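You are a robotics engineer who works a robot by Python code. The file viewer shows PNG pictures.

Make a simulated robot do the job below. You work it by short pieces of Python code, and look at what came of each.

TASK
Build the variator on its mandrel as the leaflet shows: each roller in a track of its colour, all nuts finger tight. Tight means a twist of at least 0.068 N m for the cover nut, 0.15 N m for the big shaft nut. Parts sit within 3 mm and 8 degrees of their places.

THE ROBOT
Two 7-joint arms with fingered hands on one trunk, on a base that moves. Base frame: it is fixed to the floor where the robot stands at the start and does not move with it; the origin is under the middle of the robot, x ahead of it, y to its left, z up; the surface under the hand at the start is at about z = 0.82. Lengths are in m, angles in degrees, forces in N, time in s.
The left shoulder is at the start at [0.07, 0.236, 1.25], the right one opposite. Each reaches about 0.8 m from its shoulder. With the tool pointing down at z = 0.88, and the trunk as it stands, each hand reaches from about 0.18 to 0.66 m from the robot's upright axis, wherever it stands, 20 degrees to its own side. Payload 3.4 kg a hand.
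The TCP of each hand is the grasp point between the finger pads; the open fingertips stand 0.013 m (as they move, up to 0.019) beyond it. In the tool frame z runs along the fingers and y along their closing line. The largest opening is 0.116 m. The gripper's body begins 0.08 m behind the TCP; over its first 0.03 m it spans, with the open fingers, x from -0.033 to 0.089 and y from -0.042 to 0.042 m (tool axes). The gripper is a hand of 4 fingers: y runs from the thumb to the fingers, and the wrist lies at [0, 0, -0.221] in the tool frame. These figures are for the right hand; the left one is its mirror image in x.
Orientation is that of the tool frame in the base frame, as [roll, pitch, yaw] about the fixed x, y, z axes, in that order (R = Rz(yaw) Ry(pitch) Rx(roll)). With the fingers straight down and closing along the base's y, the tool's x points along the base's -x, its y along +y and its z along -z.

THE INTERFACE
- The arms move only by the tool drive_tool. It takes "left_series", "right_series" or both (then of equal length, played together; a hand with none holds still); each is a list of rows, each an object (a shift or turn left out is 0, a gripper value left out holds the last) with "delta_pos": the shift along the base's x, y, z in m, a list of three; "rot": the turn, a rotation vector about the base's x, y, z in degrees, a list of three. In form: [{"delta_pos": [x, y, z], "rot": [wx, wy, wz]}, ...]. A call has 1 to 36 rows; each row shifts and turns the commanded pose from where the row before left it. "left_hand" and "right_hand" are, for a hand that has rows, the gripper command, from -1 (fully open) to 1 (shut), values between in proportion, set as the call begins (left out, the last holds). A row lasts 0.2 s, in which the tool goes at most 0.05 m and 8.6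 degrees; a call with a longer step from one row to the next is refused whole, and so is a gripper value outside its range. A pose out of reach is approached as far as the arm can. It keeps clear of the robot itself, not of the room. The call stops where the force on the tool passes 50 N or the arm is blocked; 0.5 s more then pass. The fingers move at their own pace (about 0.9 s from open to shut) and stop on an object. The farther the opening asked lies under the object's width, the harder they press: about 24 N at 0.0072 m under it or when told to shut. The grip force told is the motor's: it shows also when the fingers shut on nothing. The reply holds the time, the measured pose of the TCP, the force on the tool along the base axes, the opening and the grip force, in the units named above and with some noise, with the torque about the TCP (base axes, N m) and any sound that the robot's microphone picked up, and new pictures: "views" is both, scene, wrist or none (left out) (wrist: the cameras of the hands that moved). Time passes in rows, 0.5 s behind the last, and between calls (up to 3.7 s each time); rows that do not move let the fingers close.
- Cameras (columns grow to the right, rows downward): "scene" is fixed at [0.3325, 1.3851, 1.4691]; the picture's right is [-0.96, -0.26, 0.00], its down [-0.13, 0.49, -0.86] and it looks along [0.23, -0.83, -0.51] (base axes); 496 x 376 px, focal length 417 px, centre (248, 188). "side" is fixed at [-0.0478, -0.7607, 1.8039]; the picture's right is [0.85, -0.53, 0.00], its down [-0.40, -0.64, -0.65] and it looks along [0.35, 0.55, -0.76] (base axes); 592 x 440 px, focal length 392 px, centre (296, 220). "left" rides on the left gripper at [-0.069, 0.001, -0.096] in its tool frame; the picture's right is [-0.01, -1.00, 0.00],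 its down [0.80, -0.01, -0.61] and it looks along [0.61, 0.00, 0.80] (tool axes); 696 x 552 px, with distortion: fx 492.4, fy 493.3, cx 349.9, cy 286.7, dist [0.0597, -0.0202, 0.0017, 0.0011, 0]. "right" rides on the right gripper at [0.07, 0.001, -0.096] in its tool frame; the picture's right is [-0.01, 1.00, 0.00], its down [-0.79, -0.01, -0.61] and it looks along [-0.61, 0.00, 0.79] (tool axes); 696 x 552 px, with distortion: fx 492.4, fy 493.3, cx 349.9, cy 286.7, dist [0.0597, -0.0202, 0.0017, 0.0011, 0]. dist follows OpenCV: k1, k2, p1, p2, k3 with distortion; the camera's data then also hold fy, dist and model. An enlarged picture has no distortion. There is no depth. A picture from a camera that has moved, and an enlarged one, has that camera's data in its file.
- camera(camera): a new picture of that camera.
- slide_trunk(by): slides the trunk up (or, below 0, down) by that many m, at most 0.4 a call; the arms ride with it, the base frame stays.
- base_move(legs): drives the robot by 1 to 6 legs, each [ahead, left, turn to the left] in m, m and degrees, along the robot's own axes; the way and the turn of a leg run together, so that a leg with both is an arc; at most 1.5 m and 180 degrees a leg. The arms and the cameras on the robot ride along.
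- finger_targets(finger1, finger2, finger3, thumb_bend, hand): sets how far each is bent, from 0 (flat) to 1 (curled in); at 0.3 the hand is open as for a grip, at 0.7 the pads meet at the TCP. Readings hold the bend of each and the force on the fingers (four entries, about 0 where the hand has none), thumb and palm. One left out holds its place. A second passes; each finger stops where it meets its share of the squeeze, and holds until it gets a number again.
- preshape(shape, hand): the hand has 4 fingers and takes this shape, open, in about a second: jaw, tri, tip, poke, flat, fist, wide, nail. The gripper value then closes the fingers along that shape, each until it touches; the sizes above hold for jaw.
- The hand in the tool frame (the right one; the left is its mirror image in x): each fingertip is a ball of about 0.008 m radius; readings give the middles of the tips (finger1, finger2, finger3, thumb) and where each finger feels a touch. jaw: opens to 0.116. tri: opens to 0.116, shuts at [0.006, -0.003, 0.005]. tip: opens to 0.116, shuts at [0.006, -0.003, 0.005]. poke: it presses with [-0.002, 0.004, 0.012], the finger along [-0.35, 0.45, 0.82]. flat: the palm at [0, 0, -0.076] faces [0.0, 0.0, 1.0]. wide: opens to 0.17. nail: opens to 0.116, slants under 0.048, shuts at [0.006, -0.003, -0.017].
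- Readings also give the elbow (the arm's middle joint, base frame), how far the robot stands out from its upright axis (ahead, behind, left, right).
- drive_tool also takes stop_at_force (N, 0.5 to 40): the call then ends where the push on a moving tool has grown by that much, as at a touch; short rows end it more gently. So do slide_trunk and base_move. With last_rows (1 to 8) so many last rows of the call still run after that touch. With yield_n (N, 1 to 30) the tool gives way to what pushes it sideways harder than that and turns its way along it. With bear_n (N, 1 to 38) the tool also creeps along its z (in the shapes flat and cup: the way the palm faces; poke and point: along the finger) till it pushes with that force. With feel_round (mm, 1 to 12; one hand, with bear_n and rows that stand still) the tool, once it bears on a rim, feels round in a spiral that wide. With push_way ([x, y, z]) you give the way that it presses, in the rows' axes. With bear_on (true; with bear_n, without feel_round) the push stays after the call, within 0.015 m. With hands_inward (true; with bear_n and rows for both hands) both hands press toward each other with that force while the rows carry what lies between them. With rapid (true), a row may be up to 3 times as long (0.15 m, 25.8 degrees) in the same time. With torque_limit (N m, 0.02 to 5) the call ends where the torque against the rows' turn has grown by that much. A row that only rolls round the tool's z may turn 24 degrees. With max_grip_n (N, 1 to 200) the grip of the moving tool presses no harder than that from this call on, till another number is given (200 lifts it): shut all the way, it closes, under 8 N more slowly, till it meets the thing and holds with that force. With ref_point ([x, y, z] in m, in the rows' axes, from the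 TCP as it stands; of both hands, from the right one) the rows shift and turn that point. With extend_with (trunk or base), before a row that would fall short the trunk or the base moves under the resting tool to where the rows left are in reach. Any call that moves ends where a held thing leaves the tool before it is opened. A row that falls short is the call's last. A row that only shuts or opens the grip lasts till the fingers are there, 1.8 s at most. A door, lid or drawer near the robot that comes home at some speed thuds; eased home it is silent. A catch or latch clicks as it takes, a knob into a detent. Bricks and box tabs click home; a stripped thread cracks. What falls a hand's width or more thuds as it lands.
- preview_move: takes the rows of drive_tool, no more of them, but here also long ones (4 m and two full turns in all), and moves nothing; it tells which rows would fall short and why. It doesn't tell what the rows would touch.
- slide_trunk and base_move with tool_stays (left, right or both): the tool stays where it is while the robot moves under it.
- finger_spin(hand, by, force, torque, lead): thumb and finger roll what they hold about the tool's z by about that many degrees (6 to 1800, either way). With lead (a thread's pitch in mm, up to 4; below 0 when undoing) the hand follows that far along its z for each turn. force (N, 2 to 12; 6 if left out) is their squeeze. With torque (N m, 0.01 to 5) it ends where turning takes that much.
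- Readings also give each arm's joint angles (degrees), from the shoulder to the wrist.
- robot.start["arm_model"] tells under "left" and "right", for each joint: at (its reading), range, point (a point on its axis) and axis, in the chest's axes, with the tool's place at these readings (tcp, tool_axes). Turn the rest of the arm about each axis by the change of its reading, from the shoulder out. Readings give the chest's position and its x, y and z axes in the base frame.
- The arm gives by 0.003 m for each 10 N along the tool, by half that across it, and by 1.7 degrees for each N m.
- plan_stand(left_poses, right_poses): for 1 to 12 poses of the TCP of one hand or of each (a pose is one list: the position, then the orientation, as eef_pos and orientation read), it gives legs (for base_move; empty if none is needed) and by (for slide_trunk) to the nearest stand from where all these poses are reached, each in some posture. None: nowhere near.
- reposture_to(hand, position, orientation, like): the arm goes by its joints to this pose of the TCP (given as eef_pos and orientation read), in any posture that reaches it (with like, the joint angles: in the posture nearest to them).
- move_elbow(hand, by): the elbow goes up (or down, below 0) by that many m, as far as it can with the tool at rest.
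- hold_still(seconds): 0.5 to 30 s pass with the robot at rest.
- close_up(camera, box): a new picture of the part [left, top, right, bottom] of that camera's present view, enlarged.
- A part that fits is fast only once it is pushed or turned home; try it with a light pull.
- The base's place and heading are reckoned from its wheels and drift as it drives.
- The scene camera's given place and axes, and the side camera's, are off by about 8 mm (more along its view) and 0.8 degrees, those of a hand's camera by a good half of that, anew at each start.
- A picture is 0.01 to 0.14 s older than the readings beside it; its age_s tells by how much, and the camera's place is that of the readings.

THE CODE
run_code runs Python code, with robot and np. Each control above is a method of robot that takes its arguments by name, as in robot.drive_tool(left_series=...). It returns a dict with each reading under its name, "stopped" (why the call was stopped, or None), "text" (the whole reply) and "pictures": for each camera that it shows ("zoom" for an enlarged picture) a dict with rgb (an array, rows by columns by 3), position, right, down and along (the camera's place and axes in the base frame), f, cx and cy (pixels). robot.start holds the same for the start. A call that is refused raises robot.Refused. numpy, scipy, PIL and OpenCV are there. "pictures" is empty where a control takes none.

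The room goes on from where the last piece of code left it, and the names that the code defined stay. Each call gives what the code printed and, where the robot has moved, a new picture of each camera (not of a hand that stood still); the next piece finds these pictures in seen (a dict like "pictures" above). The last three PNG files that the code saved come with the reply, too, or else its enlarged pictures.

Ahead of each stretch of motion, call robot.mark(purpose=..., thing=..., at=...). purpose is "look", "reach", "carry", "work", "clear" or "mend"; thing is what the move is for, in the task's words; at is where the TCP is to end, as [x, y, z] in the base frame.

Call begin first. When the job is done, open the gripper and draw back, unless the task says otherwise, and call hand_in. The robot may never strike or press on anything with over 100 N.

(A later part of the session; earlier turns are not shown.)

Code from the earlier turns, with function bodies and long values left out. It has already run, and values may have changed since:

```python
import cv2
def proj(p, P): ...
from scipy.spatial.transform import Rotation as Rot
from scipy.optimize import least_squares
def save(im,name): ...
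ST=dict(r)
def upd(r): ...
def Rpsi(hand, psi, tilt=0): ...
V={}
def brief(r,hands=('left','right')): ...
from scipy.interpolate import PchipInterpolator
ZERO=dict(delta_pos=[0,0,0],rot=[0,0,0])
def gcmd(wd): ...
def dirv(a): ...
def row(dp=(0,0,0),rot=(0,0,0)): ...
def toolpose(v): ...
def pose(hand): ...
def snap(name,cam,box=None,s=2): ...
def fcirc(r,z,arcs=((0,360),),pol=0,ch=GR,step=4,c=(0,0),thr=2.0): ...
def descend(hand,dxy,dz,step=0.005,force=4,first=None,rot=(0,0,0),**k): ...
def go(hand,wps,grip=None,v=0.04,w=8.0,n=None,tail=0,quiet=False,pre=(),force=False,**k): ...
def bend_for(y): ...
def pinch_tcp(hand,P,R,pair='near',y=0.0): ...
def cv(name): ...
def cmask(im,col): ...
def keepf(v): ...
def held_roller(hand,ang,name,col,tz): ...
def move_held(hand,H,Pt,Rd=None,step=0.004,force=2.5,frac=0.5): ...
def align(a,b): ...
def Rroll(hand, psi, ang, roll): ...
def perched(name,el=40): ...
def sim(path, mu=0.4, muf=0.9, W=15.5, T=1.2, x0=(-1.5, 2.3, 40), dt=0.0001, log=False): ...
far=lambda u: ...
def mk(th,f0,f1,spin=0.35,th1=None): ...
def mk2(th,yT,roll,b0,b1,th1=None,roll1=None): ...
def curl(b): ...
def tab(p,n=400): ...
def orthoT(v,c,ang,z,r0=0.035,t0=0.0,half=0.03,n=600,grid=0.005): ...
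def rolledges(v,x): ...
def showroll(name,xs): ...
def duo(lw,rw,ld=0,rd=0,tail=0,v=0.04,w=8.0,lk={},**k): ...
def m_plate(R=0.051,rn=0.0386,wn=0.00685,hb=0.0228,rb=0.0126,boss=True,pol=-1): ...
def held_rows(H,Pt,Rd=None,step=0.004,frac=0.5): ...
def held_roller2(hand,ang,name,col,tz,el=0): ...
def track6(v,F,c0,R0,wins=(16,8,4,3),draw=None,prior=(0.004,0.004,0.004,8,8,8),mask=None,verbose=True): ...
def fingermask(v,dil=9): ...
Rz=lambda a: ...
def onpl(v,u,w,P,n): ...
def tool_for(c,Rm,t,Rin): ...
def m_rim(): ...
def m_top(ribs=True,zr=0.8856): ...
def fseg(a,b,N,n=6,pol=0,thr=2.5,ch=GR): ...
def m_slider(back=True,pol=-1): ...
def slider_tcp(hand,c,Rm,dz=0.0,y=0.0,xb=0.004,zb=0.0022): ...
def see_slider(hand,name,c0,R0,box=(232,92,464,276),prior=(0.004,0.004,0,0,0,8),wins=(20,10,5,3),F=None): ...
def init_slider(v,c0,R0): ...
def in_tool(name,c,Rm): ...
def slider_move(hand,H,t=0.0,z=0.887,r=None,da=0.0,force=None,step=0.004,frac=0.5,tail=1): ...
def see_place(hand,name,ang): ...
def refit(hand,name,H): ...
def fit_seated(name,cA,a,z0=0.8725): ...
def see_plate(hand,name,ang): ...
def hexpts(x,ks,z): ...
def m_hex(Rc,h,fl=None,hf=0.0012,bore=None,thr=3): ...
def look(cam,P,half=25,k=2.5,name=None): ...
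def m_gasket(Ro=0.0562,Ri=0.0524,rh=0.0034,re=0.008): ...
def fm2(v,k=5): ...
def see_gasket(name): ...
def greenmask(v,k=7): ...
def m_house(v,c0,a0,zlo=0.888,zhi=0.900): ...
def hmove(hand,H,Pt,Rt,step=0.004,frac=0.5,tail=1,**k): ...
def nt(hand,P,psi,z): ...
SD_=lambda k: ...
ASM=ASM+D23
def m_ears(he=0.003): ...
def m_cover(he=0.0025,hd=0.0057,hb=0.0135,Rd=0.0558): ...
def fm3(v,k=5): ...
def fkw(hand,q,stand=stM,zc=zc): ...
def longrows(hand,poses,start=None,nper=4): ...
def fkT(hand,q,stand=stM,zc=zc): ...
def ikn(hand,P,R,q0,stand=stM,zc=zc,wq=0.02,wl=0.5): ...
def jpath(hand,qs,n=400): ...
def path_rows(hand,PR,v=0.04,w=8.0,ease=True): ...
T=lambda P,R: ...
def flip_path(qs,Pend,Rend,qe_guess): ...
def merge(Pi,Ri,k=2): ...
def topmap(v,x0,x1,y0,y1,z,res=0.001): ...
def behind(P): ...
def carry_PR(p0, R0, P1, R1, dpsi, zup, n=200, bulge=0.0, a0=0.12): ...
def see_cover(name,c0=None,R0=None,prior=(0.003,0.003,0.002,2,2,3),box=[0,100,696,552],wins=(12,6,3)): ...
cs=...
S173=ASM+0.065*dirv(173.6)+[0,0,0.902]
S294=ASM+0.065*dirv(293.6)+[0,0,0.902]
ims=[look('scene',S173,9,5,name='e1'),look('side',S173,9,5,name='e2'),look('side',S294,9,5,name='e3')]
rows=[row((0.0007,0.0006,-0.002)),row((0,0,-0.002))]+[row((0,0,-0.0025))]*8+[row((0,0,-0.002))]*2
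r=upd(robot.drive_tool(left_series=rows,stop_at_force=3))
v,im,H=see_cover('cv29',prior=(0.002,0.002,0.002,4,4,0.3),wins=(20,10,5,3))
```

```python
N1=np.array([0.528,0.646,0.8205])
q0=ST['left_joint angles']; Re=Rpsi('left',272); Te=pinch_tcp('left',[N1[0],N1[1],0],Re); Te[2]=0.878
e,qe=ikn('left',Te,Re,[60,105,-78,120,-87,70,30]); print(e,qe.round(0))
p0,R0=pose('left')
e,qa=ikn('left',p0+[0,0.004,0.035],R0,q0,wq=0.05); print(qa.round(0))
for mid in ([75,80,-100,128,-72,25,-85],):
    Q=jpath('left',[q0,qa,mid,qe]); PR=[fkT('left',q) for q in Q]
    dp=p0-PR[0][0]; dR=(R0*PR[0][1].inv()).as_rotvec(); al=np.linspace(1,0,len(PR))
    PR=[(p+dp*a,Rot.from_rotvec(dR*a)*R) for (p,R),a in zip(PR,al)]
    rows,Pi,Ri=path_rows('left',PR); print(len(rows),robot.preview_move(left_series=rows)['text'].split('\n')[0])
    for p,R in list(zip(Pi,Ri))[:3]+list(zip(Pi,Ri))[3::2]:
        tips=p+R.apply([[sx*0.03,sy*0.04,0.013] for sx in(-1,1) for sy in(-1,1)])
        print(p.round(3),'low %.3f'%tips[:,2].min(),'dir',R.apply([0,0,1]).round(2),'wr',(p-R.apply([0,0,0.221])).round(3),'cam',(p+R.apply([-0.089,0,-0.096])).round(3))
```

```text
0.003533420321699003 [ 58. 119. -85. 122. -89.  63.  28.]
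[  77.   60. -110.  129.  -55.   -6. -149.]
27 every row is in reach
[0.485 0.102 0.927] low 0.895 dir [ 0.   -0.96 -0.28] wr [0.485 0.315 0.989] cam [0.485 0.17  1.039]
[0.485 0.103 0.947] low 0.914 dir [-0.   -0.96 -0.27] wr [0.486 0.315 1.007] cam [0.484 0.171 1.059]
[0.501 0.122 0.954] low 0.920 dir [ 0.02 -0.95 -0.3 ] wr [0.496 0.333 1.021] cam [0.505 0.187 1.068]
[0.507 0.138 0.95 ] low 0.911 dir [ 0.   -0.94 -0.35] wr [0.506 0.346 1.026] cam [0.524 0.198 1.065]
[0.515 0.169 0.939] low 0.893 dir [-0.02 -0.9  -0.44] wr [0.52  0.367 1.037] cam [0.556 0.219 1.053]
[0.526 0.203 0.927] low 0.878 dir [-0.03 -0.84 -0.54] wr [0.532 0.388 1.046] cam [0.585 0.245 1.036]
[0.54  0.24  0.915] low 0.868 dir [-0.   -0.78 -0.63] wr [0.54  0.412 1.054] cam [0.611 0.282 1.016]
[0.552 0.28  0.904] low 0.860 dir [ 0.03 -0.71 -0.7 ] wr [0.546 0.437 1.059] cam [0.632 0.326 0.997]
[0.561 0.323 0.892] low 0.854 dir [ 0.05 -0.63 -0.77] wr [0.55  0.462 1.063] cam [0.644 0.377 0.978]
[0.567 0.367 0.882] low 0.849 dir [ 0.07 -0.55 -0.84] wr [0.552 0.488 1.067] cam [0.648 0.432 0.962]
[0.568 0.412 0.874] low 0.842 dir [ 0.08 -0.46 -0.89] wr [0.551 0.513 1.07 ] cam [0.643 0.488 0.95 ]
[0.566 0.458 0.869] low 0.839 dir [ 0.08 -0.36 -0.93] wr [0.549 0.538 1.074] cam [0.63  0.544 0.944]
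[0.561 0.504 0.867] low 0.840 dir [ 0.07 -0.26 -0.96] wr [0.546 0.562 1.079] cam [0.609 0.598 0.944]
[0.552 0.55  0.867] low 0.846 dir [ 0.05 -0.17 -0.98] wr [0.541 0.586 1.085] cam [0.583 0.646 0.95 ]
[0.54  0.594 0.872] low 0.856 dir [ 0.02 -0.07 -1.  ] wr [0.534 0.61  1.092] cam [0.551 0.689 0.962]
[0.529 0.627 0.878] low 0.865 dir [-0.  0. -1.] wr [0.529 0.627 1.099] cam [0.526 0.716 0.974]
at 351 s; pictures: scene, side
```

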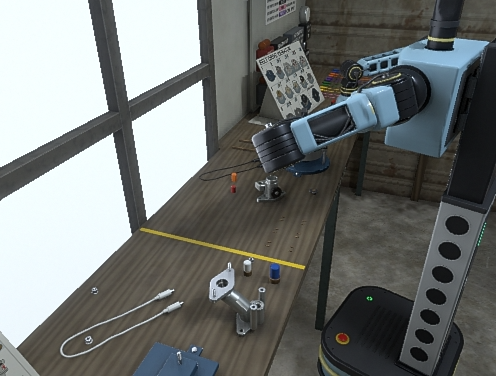

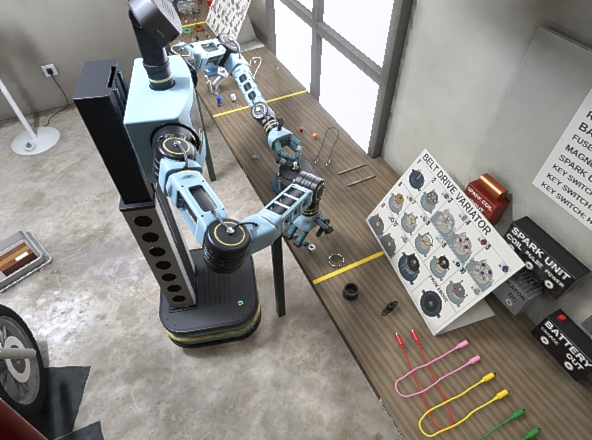

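```python
ys=np.array([p[1] for p,_ in PR]); n=len(PR); i0=int(np.argmax(ys>0.106))
fz=PchipInterpolator([0.106,0.15,0.25,0.42,0.55,0.627],[0.968,0.975,0.968,0.945,0.905,0.878])
PR2=[]
for i,(p,R) in enumerate(PR):
    p=p.copy()
    if i<i0: p[2]=p0[2]+(0.968-p0[2])*i/i0
    else: p[2]=fz(min(p[1],0.627))
    PR2.append((p,R))
rows,Pi,Ri=path_rows('left',PR2); rows=[row((0,0,0.004)),row((0,0,0.006))]+rows; rows[2]['delta_pos'][2]-=0.010; rows+=[ZERO]
print(len(rows),Pi[:4].round(3))
for p,R in list(zip(Pi,Ri))[1::3]:
    tips=p+R.apply([[sx*0.03,sy*0.04,0.013] for sx in(-1,1) for sy in(-1,1)]); print(p.round(3),'low %.3f'%tips[:,2].min())
t=robot.preview_move(left_series=rows)['text']; print(t[:200]); assert t.startswith('every')
robot.mark(purpose='reach',thing='small flange nut 1',at=[float(x) for x in Te])
r=upd(robot.drive_tool(left_series=rows,left_hand=gcmd(0.05))); brief(r,('left',))
save(np.hstack([look('scene',ASM+[0,0,0.89],35,2,name='sc33'),look('side',ASM+[0,0,0.89],35,2,name='sd33')]),'b.png')
```

```text
30 [[0.485 0.102 0.927]
 [0.485 0.103 0.947]
 [0.498 0.118 0.971]
 [0.506 0.135 0.974]]
[0.485 0.103 0.947] low 0.914
[0.51  0.15  0.975] low 0.933
[0.525 0.199 0.973] low 0.925
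[0.545 0.257 0.967] low 0.921
[0.561 0.32  0.961] low 0.922
[0.568 0.387 0.951] low 0.918
[0.566 0.456 0.936] low 0.906
[0.557 0.526 0.913] low 0.889
[0.54  0.594 0.89 ] low 0.874
every row is in reach
left fingertips at the last pose, as now bent (base frame): [[0.522, 0.643, 0.872], [0.519, 0.605, 0.87], [0.541, 0.605, 0.87], [0.537, 0.643, 0.87]]
left [0.5278, 0.6254, 0.8729] [-179.9, 0.3, -87.7] psi -87.7 F [-0.4, 0.4, -0.1] M [0.03, 0.03, 0.0] w 0.0499 gf 0.0 q [101.9, 123.2, -111.9, 123.5, -102.2, 83.9, 26.5]
  > left joints allow a turn about the tool's z of: [200.0, -150.0]
at 357 s; pictures: scene, left, side, b.png
```

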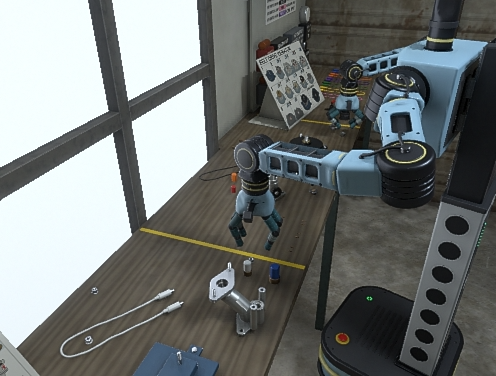

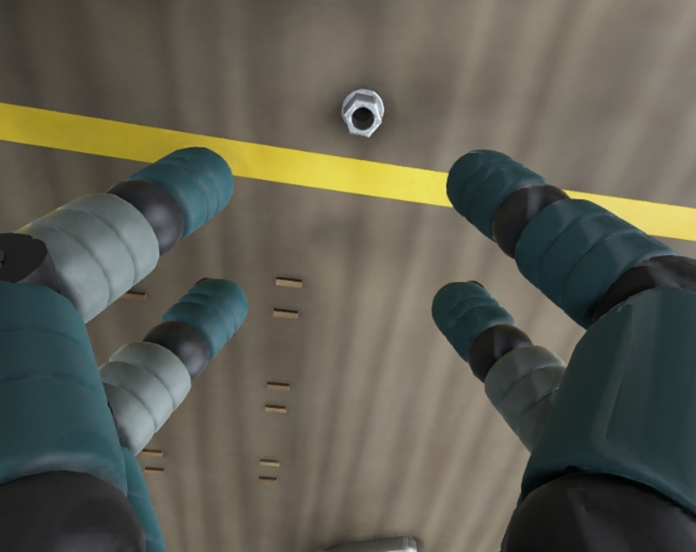

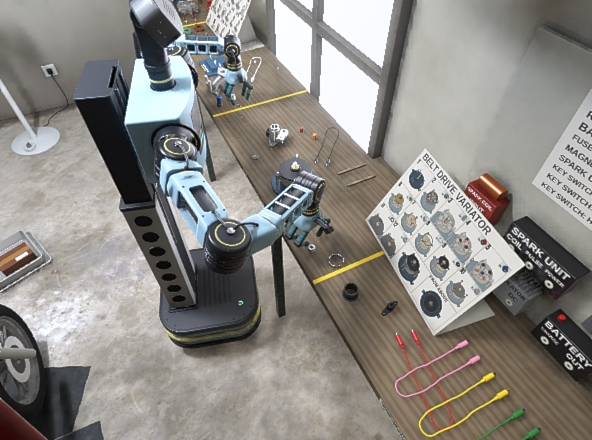

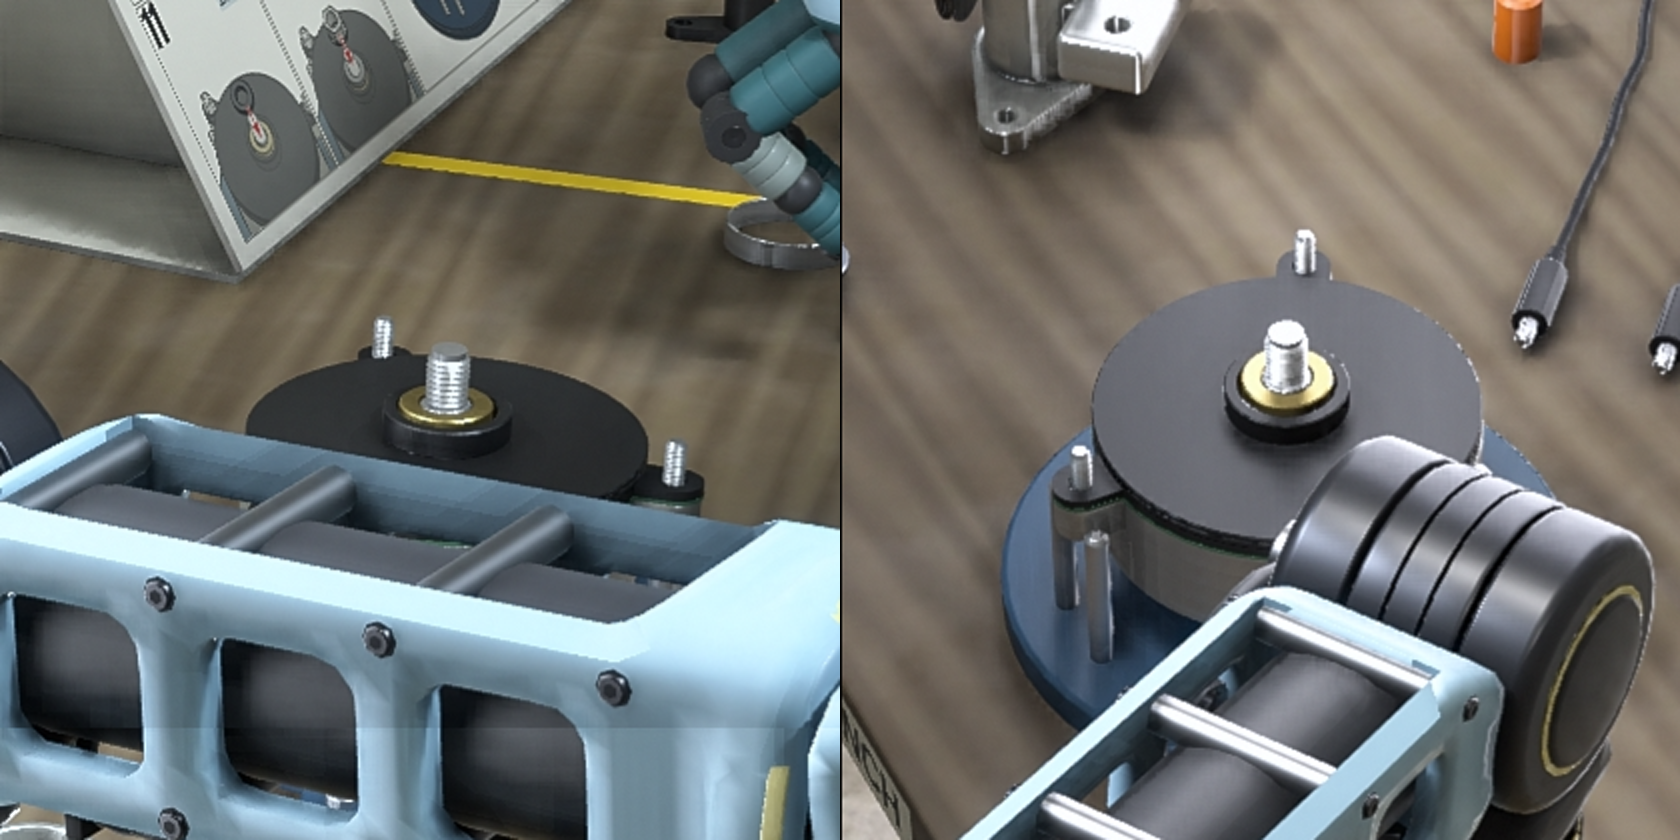

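```python
snap('n1a','left',[325,75,400,150],s=6); save(cv2.resize(V['n1a']['rgb'],None,fx=2,fy=2,interpolation=cv2.INTER_CUBIC),'a.png')
v=cv('n2a')
# corners of the top hexagon and flange extremes read off the enlarged picture (2x)
top=np.array([(262,338),(307,279),(424,268),(497,313),(452,370),(337,380)])/2-0.25
fl=np.array([(259,478),(526,460),(395,549)])/2-0.25
def fitnut(v,top,fl,c0):
    def res(x):
        c=np.array([x[0],x[1],0.8205]); Rc,h,a,Rf=x[2:6]
        P=np.array([c+Rc*dirv(a-60*k)+[0,0,h] for k in range(6)]); e=(proj(v,P)-top).ravel()
        t=np.linspace(0,360,361); F1=proj(v,np.array([c+Rf*dirv(b)+[0,0,0.0008] for b in t])); F0=proj(v,np.array([c+Rf*dirv(b) for b in t]))
        return np.r_[e,F1[:,0].min()-fl[0,0],F1[:,0].max()-fl[1,0],F0[:,1].max()-fl[2,1]]
    best=min((least_squares(res,[c0[0],c0[1],0.0058,0.009,a,0.0065],x_scale=[1e-3,1e-3,1e-3,1e-3,5,1e-3]) for a in range(0,360,60)),key=lambda s:s.cost)
    print(best.x.round(4),best.cost); return best.x
x2=fitnut(v,top,fl,(0.83,0.83))
x3=fitnut(cv('n3a'),np.array([(315,213),(375,162),(497,148),(552,185),(495,238),(372,249)])/2-0.25,np.array([(359,355),(628,328),(460,416)])/2-0.25,(0.77,0.95))
```

```text
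[  0.839    0.8264   0.0057   0.0077 142.7169   0.0066] 1.683107439266486
[  0.7758   0.9448   0.0058   0.0078 147.5027   0.0066] 3.4168966104268454
at 357 s; pictures: a.png
```

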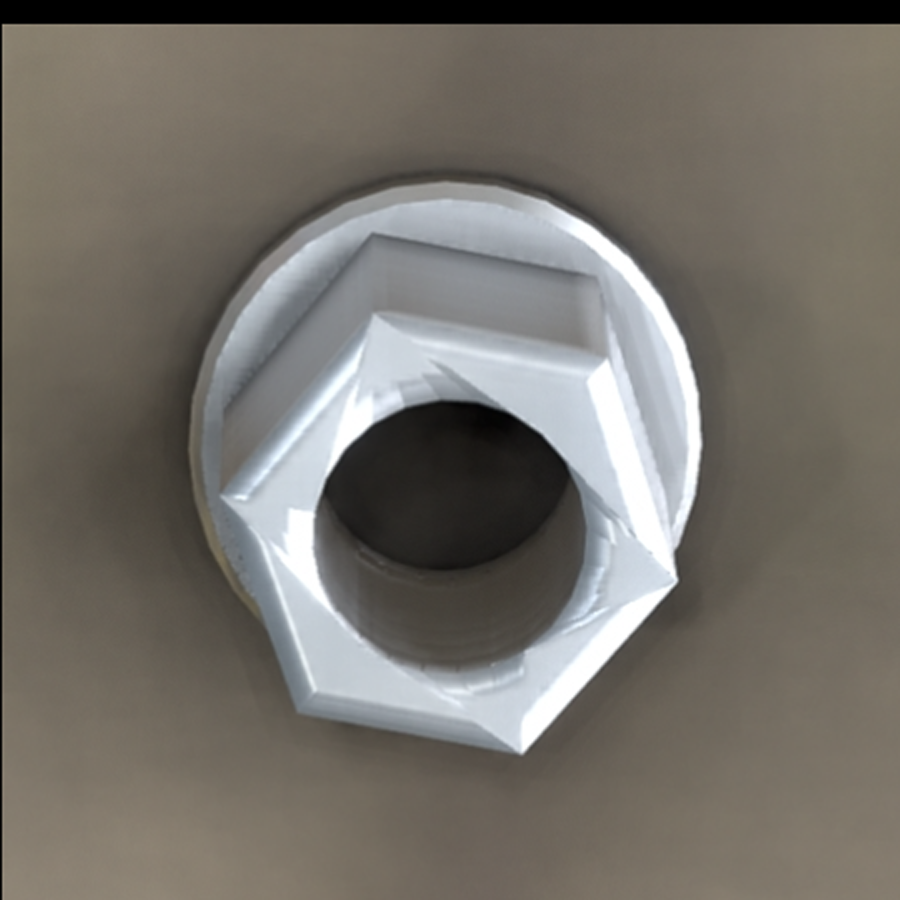

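```python
v=cv('n1a')
x1=fitnut(v,np.array([(221,497),(374,312),(609,357),(678,579),(521,755),(299,711)])/2-0.25,np.array([(190,440),(702,440),(445,690)])/2-0.25,(0.53,0.646)) if False else None
top=np.array([(221,497),(374,312),(609,357),(678,579),(521,755),(299,711)])/2-0.25
def fittop(v,top,c0,z,Rc=0.00575):
    def res(x): return (proj(v,np.array([[x[0],x[1],z]+x[3]*dirv(x[2]-60*k) for k in range(6)]))-top).ravel()
    best=min((least_squares(res,[c0[0],c0[1],a,Rc],x_scale=[1e-3,1e-3,5,1e-3]) for a in range(0,360,60)),key=lambda s:s.cost); print(best.x.round(4),best.cost); return best.x
x1=fittop(v,top,N1,0.8205+0.0079)
FSN=m_hex(0.00575,0.0079,bore=0.0034)
for f in FSN: f['pol']=0
im=v['rgb'].copy(); c,Rn=track6(v,FSN,[x1[0],x1[1],0.8205],Rz(x1[2]),wins=(6,3),prior=(0.002,0.002,0.002,0,0,4),draw=im); save(cv2.resize(im,None,fx=2,fy=2),'a.png')
print(pose('left')[0])
robot.mark(purpose='reach',thing='small flange nut 1',at=[0.531,0.627,0.812])
r=upd(robot.preshape(shape='nail',hand='left')); brief(r,('left',)); print(r['left_fingertips'])
```

```text
[  0.5337   0.6459 172.4725   0.0057] 2.412665707786595
track6 [0.5337 0.6457 0.82  ] ang 172.0 lean(x,y) 0.0 0.0 inl 43/49 med 0.52
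[0.5286 0.6259 0.8732]
left [0.5277, 0.6253, 0.873] [-179.9, 0.4, -87.7] psi -87.7 F [0.1, 0.0, 0.0] M [-0.02, 0.03, 0.01] w 0.1159 gf 0.1 q [101.9, 123.1, -111.9, 123.5, -102.2, 83.9, 26.6]
[[-0.0192, 0.065, 0.0047], [0.0193, 0.0651, 0.0054], [0.0192, -0.0652, 0.0046], [-0.0191, -0.0647, 0.0044]]
at 358 s; pictures: scene, left, side, a.png
```

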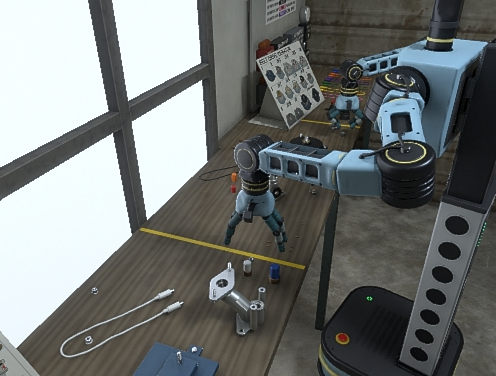

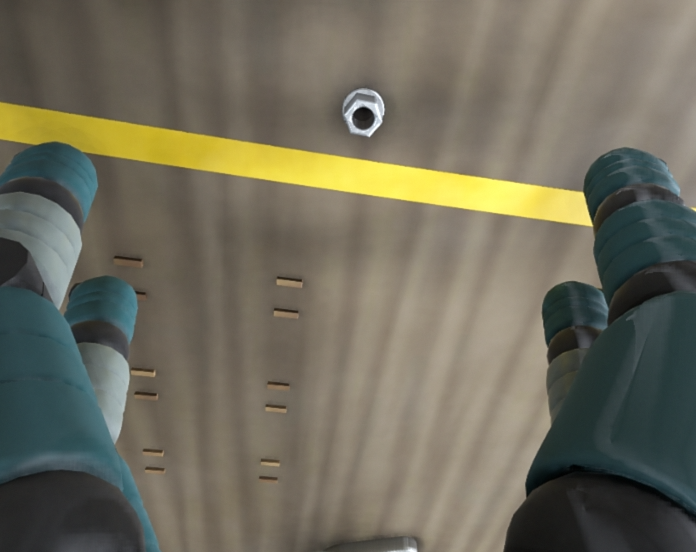

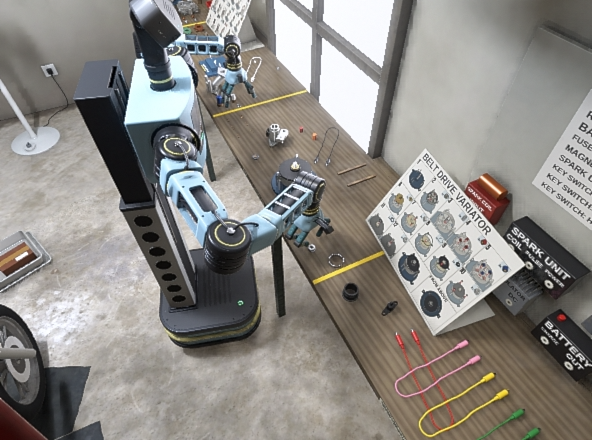

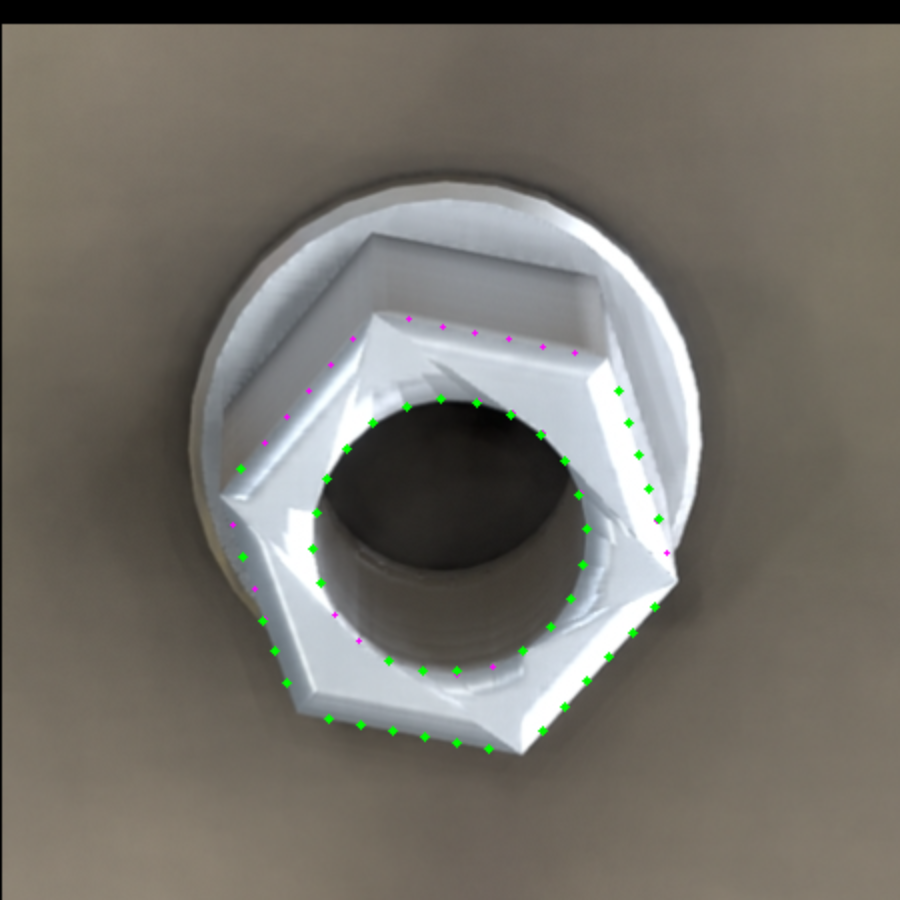

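```python
N1=np.array([0.5337,0.6458,0.8205]); aN1=172.3
Rg=Rpsi('left',292.3); Tg=np.array(nt('left',N1,292.3,0.8215))
robot.mark(purpose='reach',thing='small flange nut 1',at=[float(x) for x in Tg])
r=go('left',[(Tg+[0,0,0.018],Rg),(Tg,Rg)],grip=gcmd(0.021),v=0.012,w=6,tail=1); print(r['left_fingertips'])
def see_nut(name,c0,R0,F=None,hand='left',prior=(0.002,0.002,0.001,0,0,4),half=50,wins=(16,8,4),s=5,mask=True):
    F=F or FSN
    b=robot.camera(camera=hand)['pictures'][hand]; u=proj(b,np.array(c0,float)[None]+[0,0,0.005])[0]
    snap(name,hand,[int(u[0])-half,max(0,int(u[1])-half),int(u[0])+half,max(0,int(u[1])-half)+2*half],s=s); v=cv(name); im=v['rgb'].copy()
    c,Rn=track6(v,F,c0,R0,wins=wins,prior=prior,draw=im,mask=fm3(v) if mask else None); p,R=toolpose(V[name]); t=in_tool(name,c,Rn); print('in tool',(t[0]*1000).round(1))
    return v,im,dict(P=c,Rm=Rn,p=p,R=R,t=t)
v,im,H=see_nut('n1b',N1,Rz(aN1),wins=(30,16,8,4)); save(cv2.resize(im,None,fx=2,fy=2),'a.png')
```

```text
left [0.5401, 0.6281, 0.8214] [-179.8, -0.1, -67.9] psi -67.9 F [0.1, 0.3, -0.4] M [0.0, 0.0, -0.02] w 0.0218 gf 0.2 q [103.3, 118.3, -123.0, 116.7, -105.6, 73.9, 46.6]
  > left joints allow a turn about the tool's z of: [220.0, -130.0]
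[[-0.0188, 0.0197, -0.017], [0.0194, 0.0185, -0.017], [0.0191, -0.0197, -0.0174], [-0.0194, -0.0189, -0.0172]]
track6 [0.5337 0.646  0.8206] ang 172.4 lean(x,y) 0.0 0.0 inl 47/59 med 0.44
in tool [-19.6  -0.1   1. ]
at 360 s; pictures: scene, left, side, a.png
```

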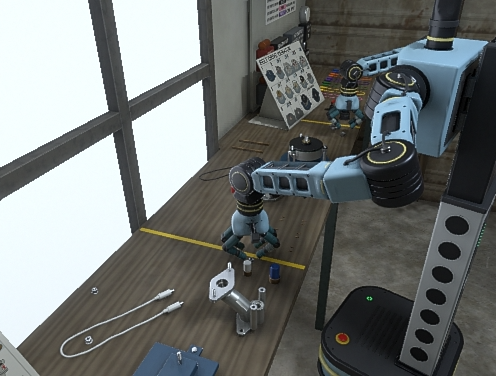

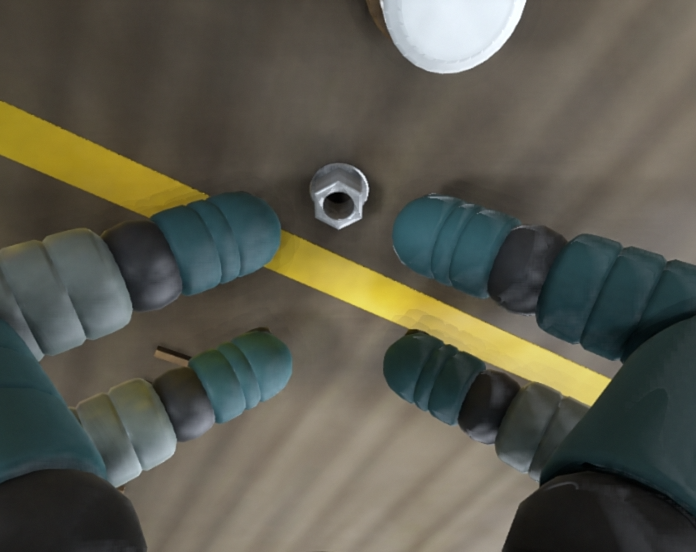

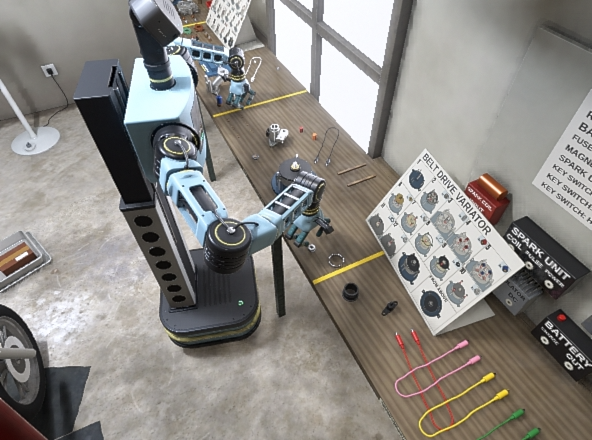

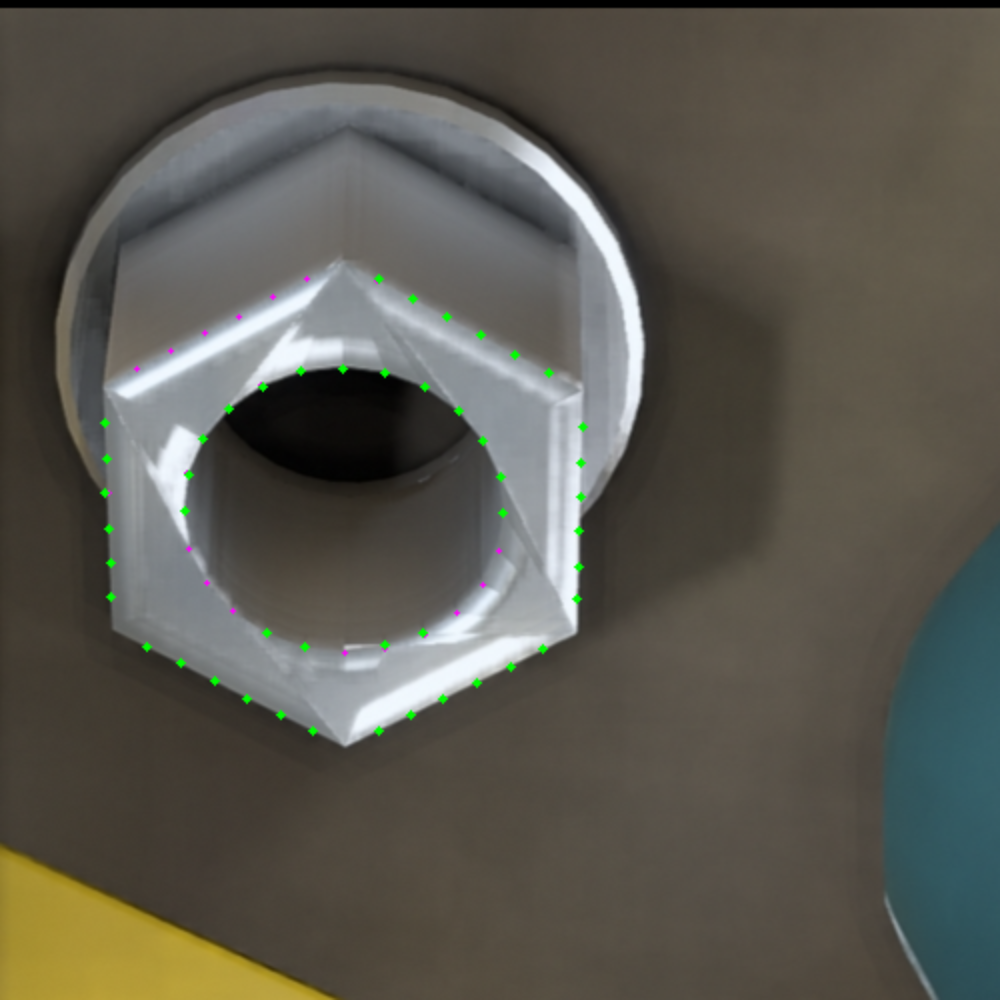

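```python
d=H['P']-(H['p']+H['R'].apply([-0.0191,0,0.001])); print(d.round(4))
robot.mark(purpose='reach',thing='small flange nut 1',at=[0.540,0.6285,0.812])
r=descend('left',d[:2],-0.015,step=0.003,force=2.5)
r=upd(robot.drive_tool(left_series=[ZERO]*4,left_hand=1,max_grip_n=5,bear_n=3)); brief(r,('left',)); print(r['left_finger forces'],r['left_fingertips'])
v,im,H=see_nut('n1c',N1,Rz(aN1),wins=(30,16,8,4)); save(cv2.resize(im,None,fx=2,fy=2),'a.png')
```

```text
[-0.0001  0.0004  0.    ]
STOPPED: stopped in row 5 (left hand): the force on the tool changed by as much as was asked; the commanded pose now lies on the row's line, as far along as the tool got
left [0.5408, 0.6279, 0.8118] [-179.9, -0.1, -67.9] psi -67.9 F [1.0, -0.3, 0.1] M [0.02, 0.01, -0.02] w 0.0213 gf 0.2 q [104.4, 118.0, -125.6, 115.8, -106.5, 72.6, 46.6]
  > left joints allow a turn about the tool's z of: [220.0, -130.0]
  > stopped in row 5 (left hand): the force on the tool changed by as much as was asked; the commanded pose now lies on the row's line, as far along as the tool got
[0.1, 0.0, 0.1, 0.1, 0.0, 0.0]
left [0.5411, 0.6278, 0.8113] [-179.8, 0.0, -67.9] psi -67.9 F [1.7, 0.9, 3.9] M [0.08, 0.02, -0.01] w 0.0028 gf 5.3 q [104.3, 117.7, -125.7, 115.6, -106.5, 72.3, 46.8]
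  > left_touch: [[-0.0187, 0.0059, -0.0152], -, -, [-0.0191, -0.0056, -0.0156]]
  > left joints allow a turn about the tool's z of: [220.0, -130.0]
[7.6, 0.0, 0.0, 0.1, 8.4, 0.0] [[-0.0192, 0.0113, -0.0177], [0.0186, 0.0074, -0.0192], [0.0189, -0.0067, -0.0191], [-0.0193, -0.01, -0.0181]]
track6 [0.5336 0.6458 0.8199] ang 170.9 lean(x,y) 0.0 0.0 inl 22/27 med 0.44
in tool [-19.1   0.7  -8.4]
at 365 s; pictures: scene, left, side, a.png
```

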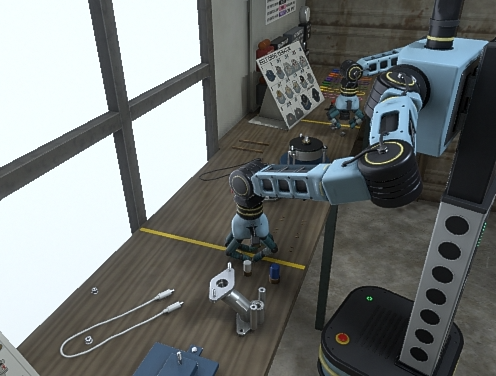

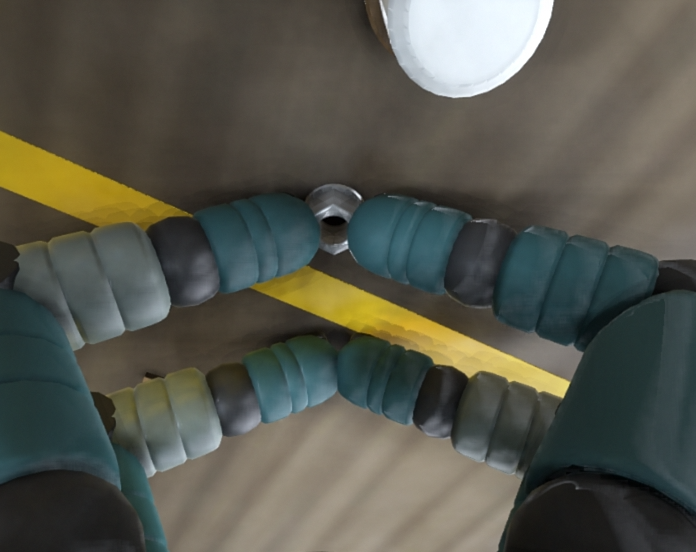

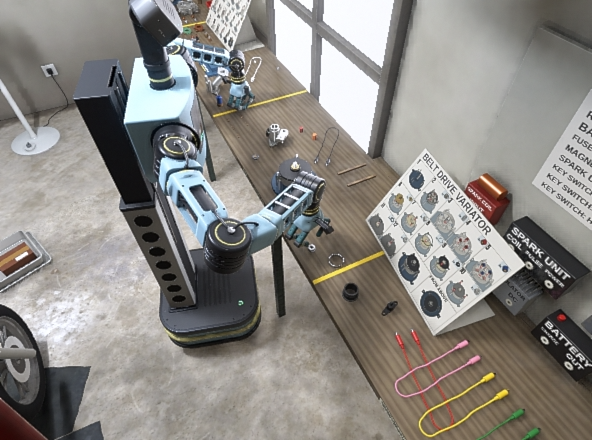

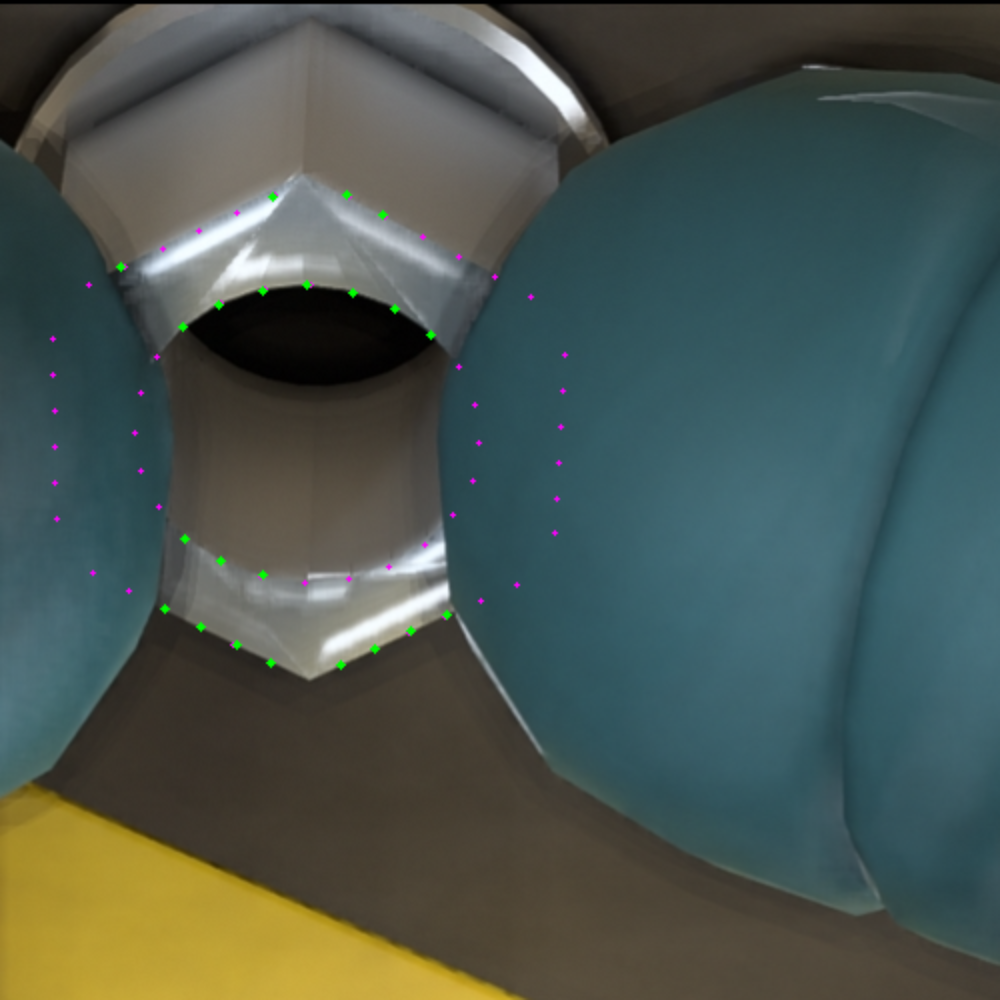

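```python
robot.mark(purpose='carry',thing='small flange nut 1',at=[0.541,0.628,0.835])
r=upd(robot.drive_tool(left_series=[row((0,0,0.008))]*3+[ZERO])); brief(r,('left',)); print(r['left_finger forces'],r['left_fingertips'])
FSN=m_hex(0.00575,0.0079,bore=0.0034)+[fcirc(0.00655,0.0010,pol=0,step=8,thr=3)]
for f in FSN: f['pol']=0
p,R=pose('left'); t=H['t']
v,im,H=see_nut('n1d',p+R.apply(t[0]),R*t[1],wins=(30,16,8,4),prior=(0.001,0.001,0.001,5,5,4),half=58); save(cv2.resize(im,None,fx=1.6,fy=1.6),'a.png')
```

```text
STOPPED: stopped in row 4 (left hand): the held thing left the tool; the commanded pose is now the measured one
left [0.5408, 0.6278, 0.832] [-179.8, -0.1, -67.9] psi -67.9 F [0.0, -0.3, 0.6] M [0.0, -0.01, 0.02] w 0.0 gf 5.1 q [103.5, 119.1, -121.2, 117.4, -105.0, 75.8, 46.2]
  > left joints allow a turn about the tool's z of: [220.0, -130.0]
  > stopped in row 4 (left hand): the held thing left the tool; the commanded pose is now the measured one
[0.1, 0.0, 0.1, 0.1, 0.1, 0.0] [[-0.0194, 0.0066, -0.0186], [0.0198, 0.0066, -0.0175], [0.0189, -0.0059, -0.0177], [-0.0188, -0.0072, -0.0188]]
track6 [0.534  0.646  0.8406] ang 170.8 lean(x,y) 0.2 -0.6 inl 3/5 med 0.24
in tool [-19.4   0.1  -8.2]
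at 366 s; pictures: scene, left, side, a.png
```

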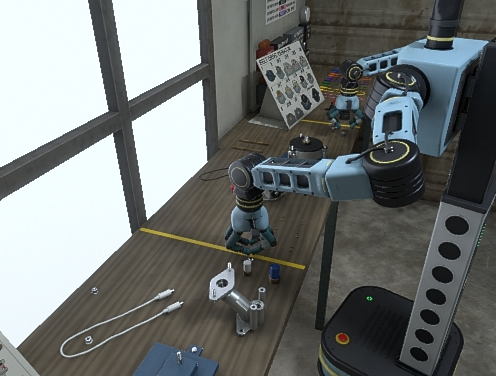

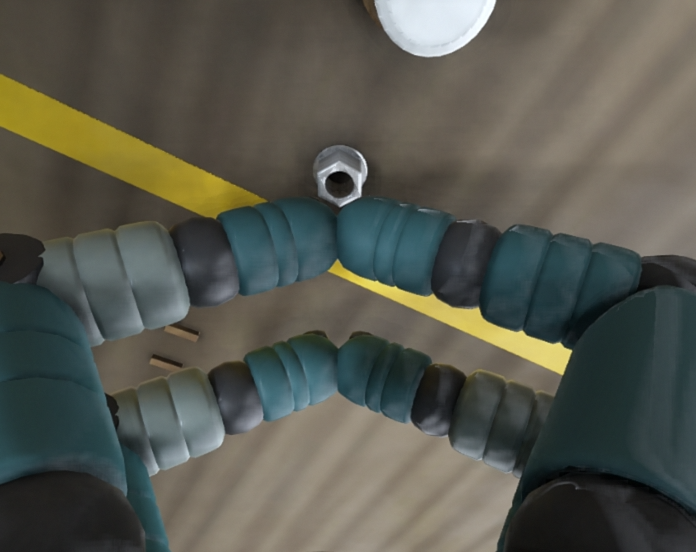

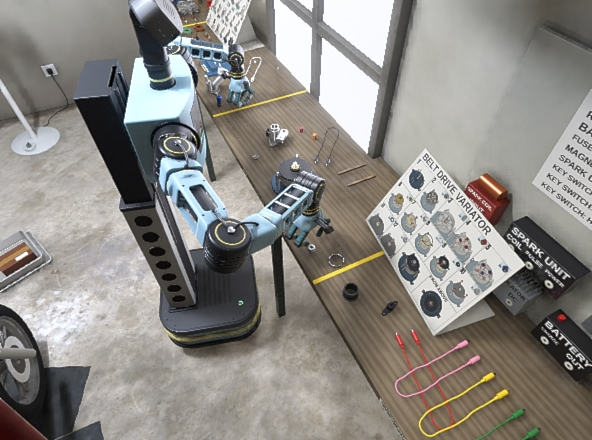

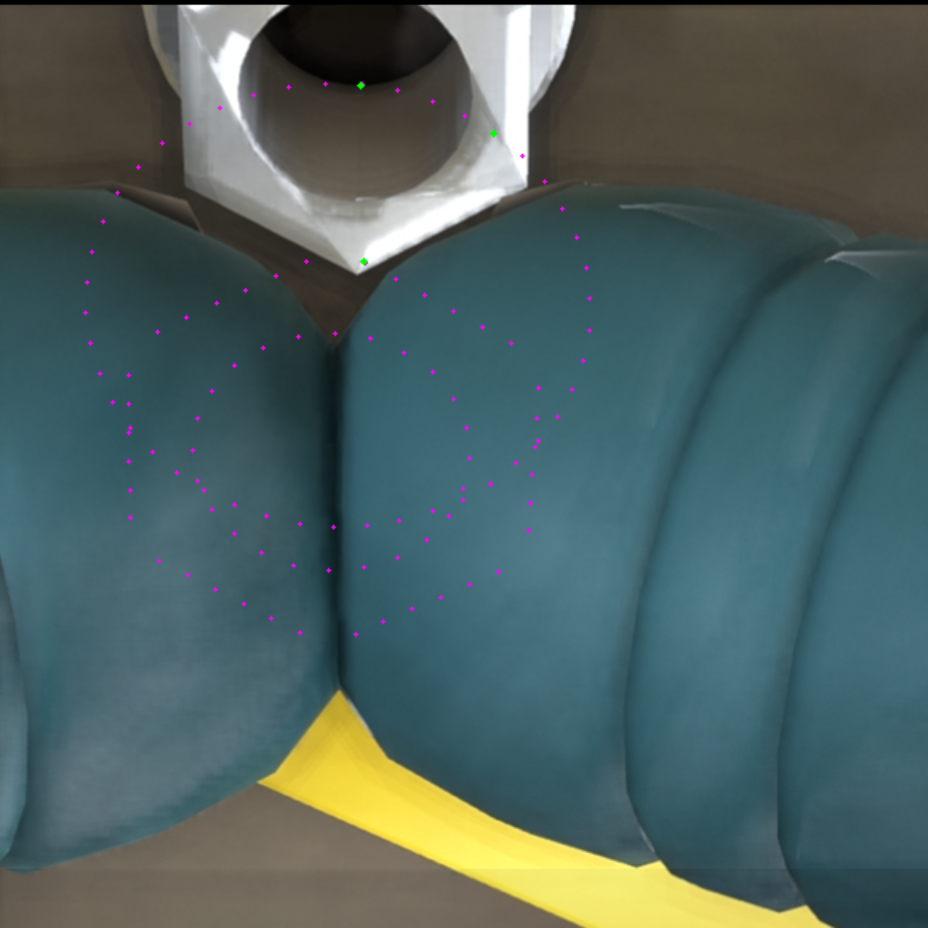

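```python
p,R=pose('left')
a=look('scene',p+R.apply([-0.019,0,-0.016]),14,6,name='f1'); b=look('side',p+R.apply([0.019,0,-0.016]),14,6,name='f2')
save(np.hstack([a,b]),'a.png')
snap('f3','left',[280,305,396,421],s=6); save(V['f3']['rgb'],'b.png')
pr,Rr=pose('right'); save(look('side',pr+Rr.apply([0,0,-0.016]),18,5,name='f4'),'c.png')
v,im,H=see_nut('n1e',N1,Rz(aN1),wins=(30,16,8,4),half=55)
```

```text
track6 [0.5342 0.6458 0.8205] ang 172.7 lean(x,y) 0.0 0.0 inl 80/93 med 0.45
in tool [-19.2  -0.   11.8]
at 366 s; pictures: b.png, c.png
```

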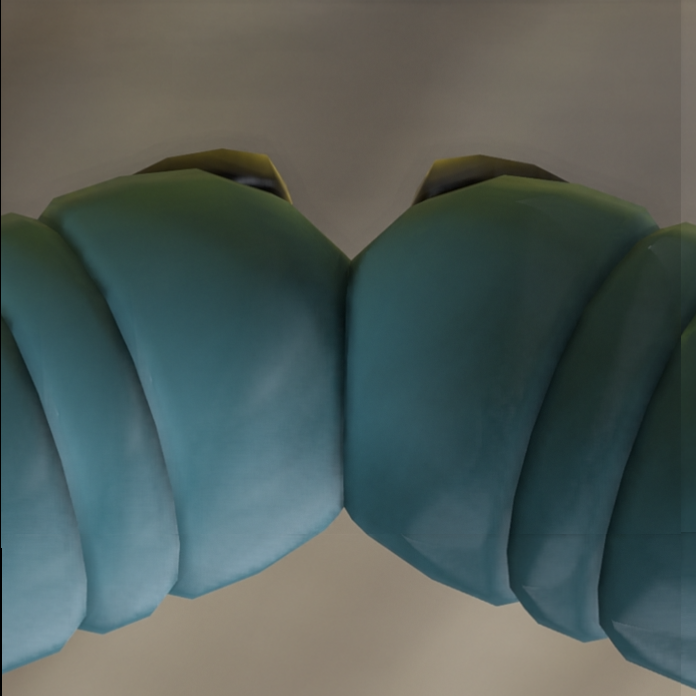

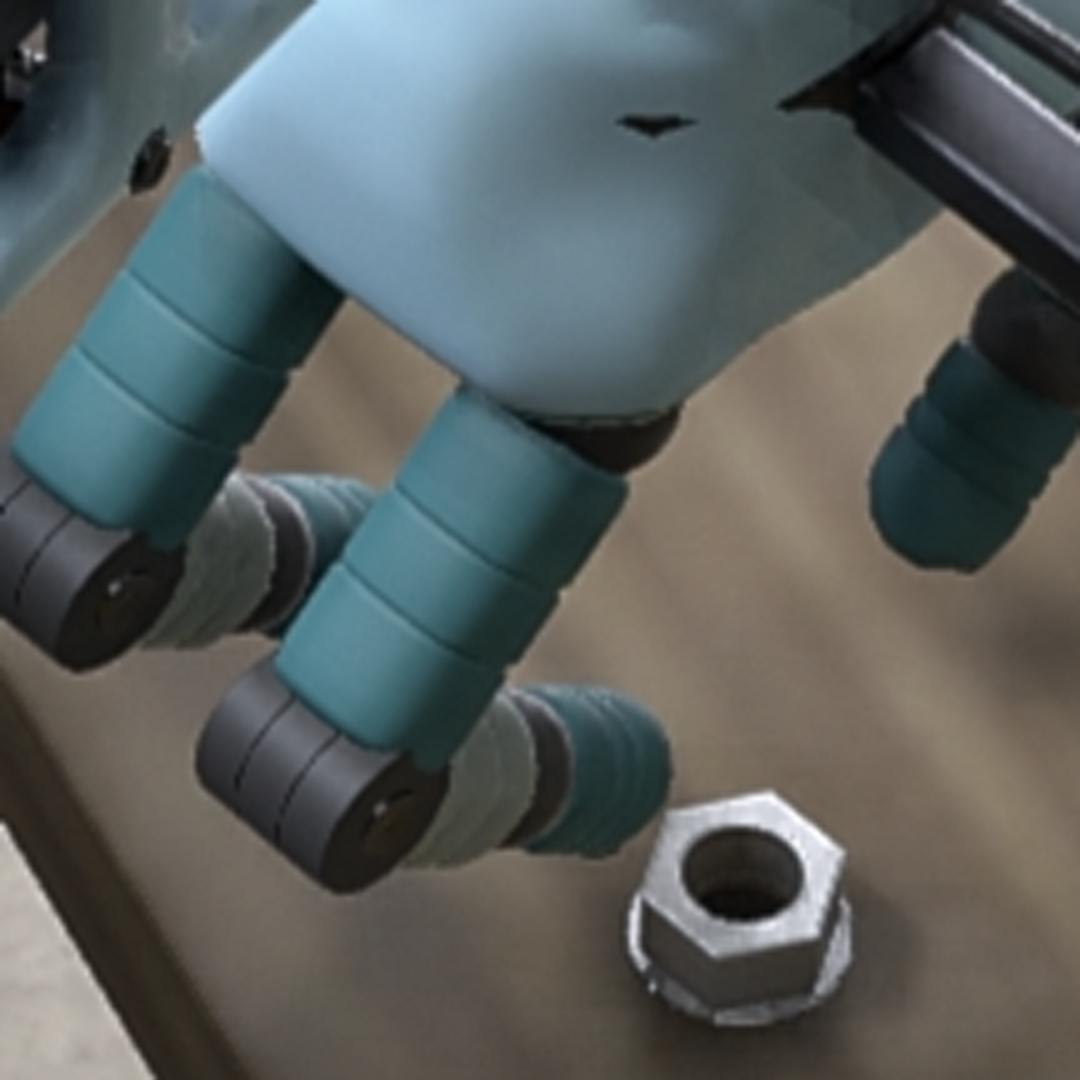

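View /tmp/a.png

```text
The path /tmp/a.png does not exist. Please provide a valid path.
```

```python
p,R=pose('left')
a=look('scene',p+R.apply([-0.019,0,-0.016]),14,6,name='f1'); print(a.shape); save(a,'d.png')
snap('f5','left',[290,165,390,265],s=6); save(cv2.resize(V['f5']['rgb'],None,fx=1.6,fy=1.6,interpolation=cv2.INTER_CUBIC),'e.png')
```

```text
(1008, 1008, 3)
at 366 s; pictures: d.png, e.png
```

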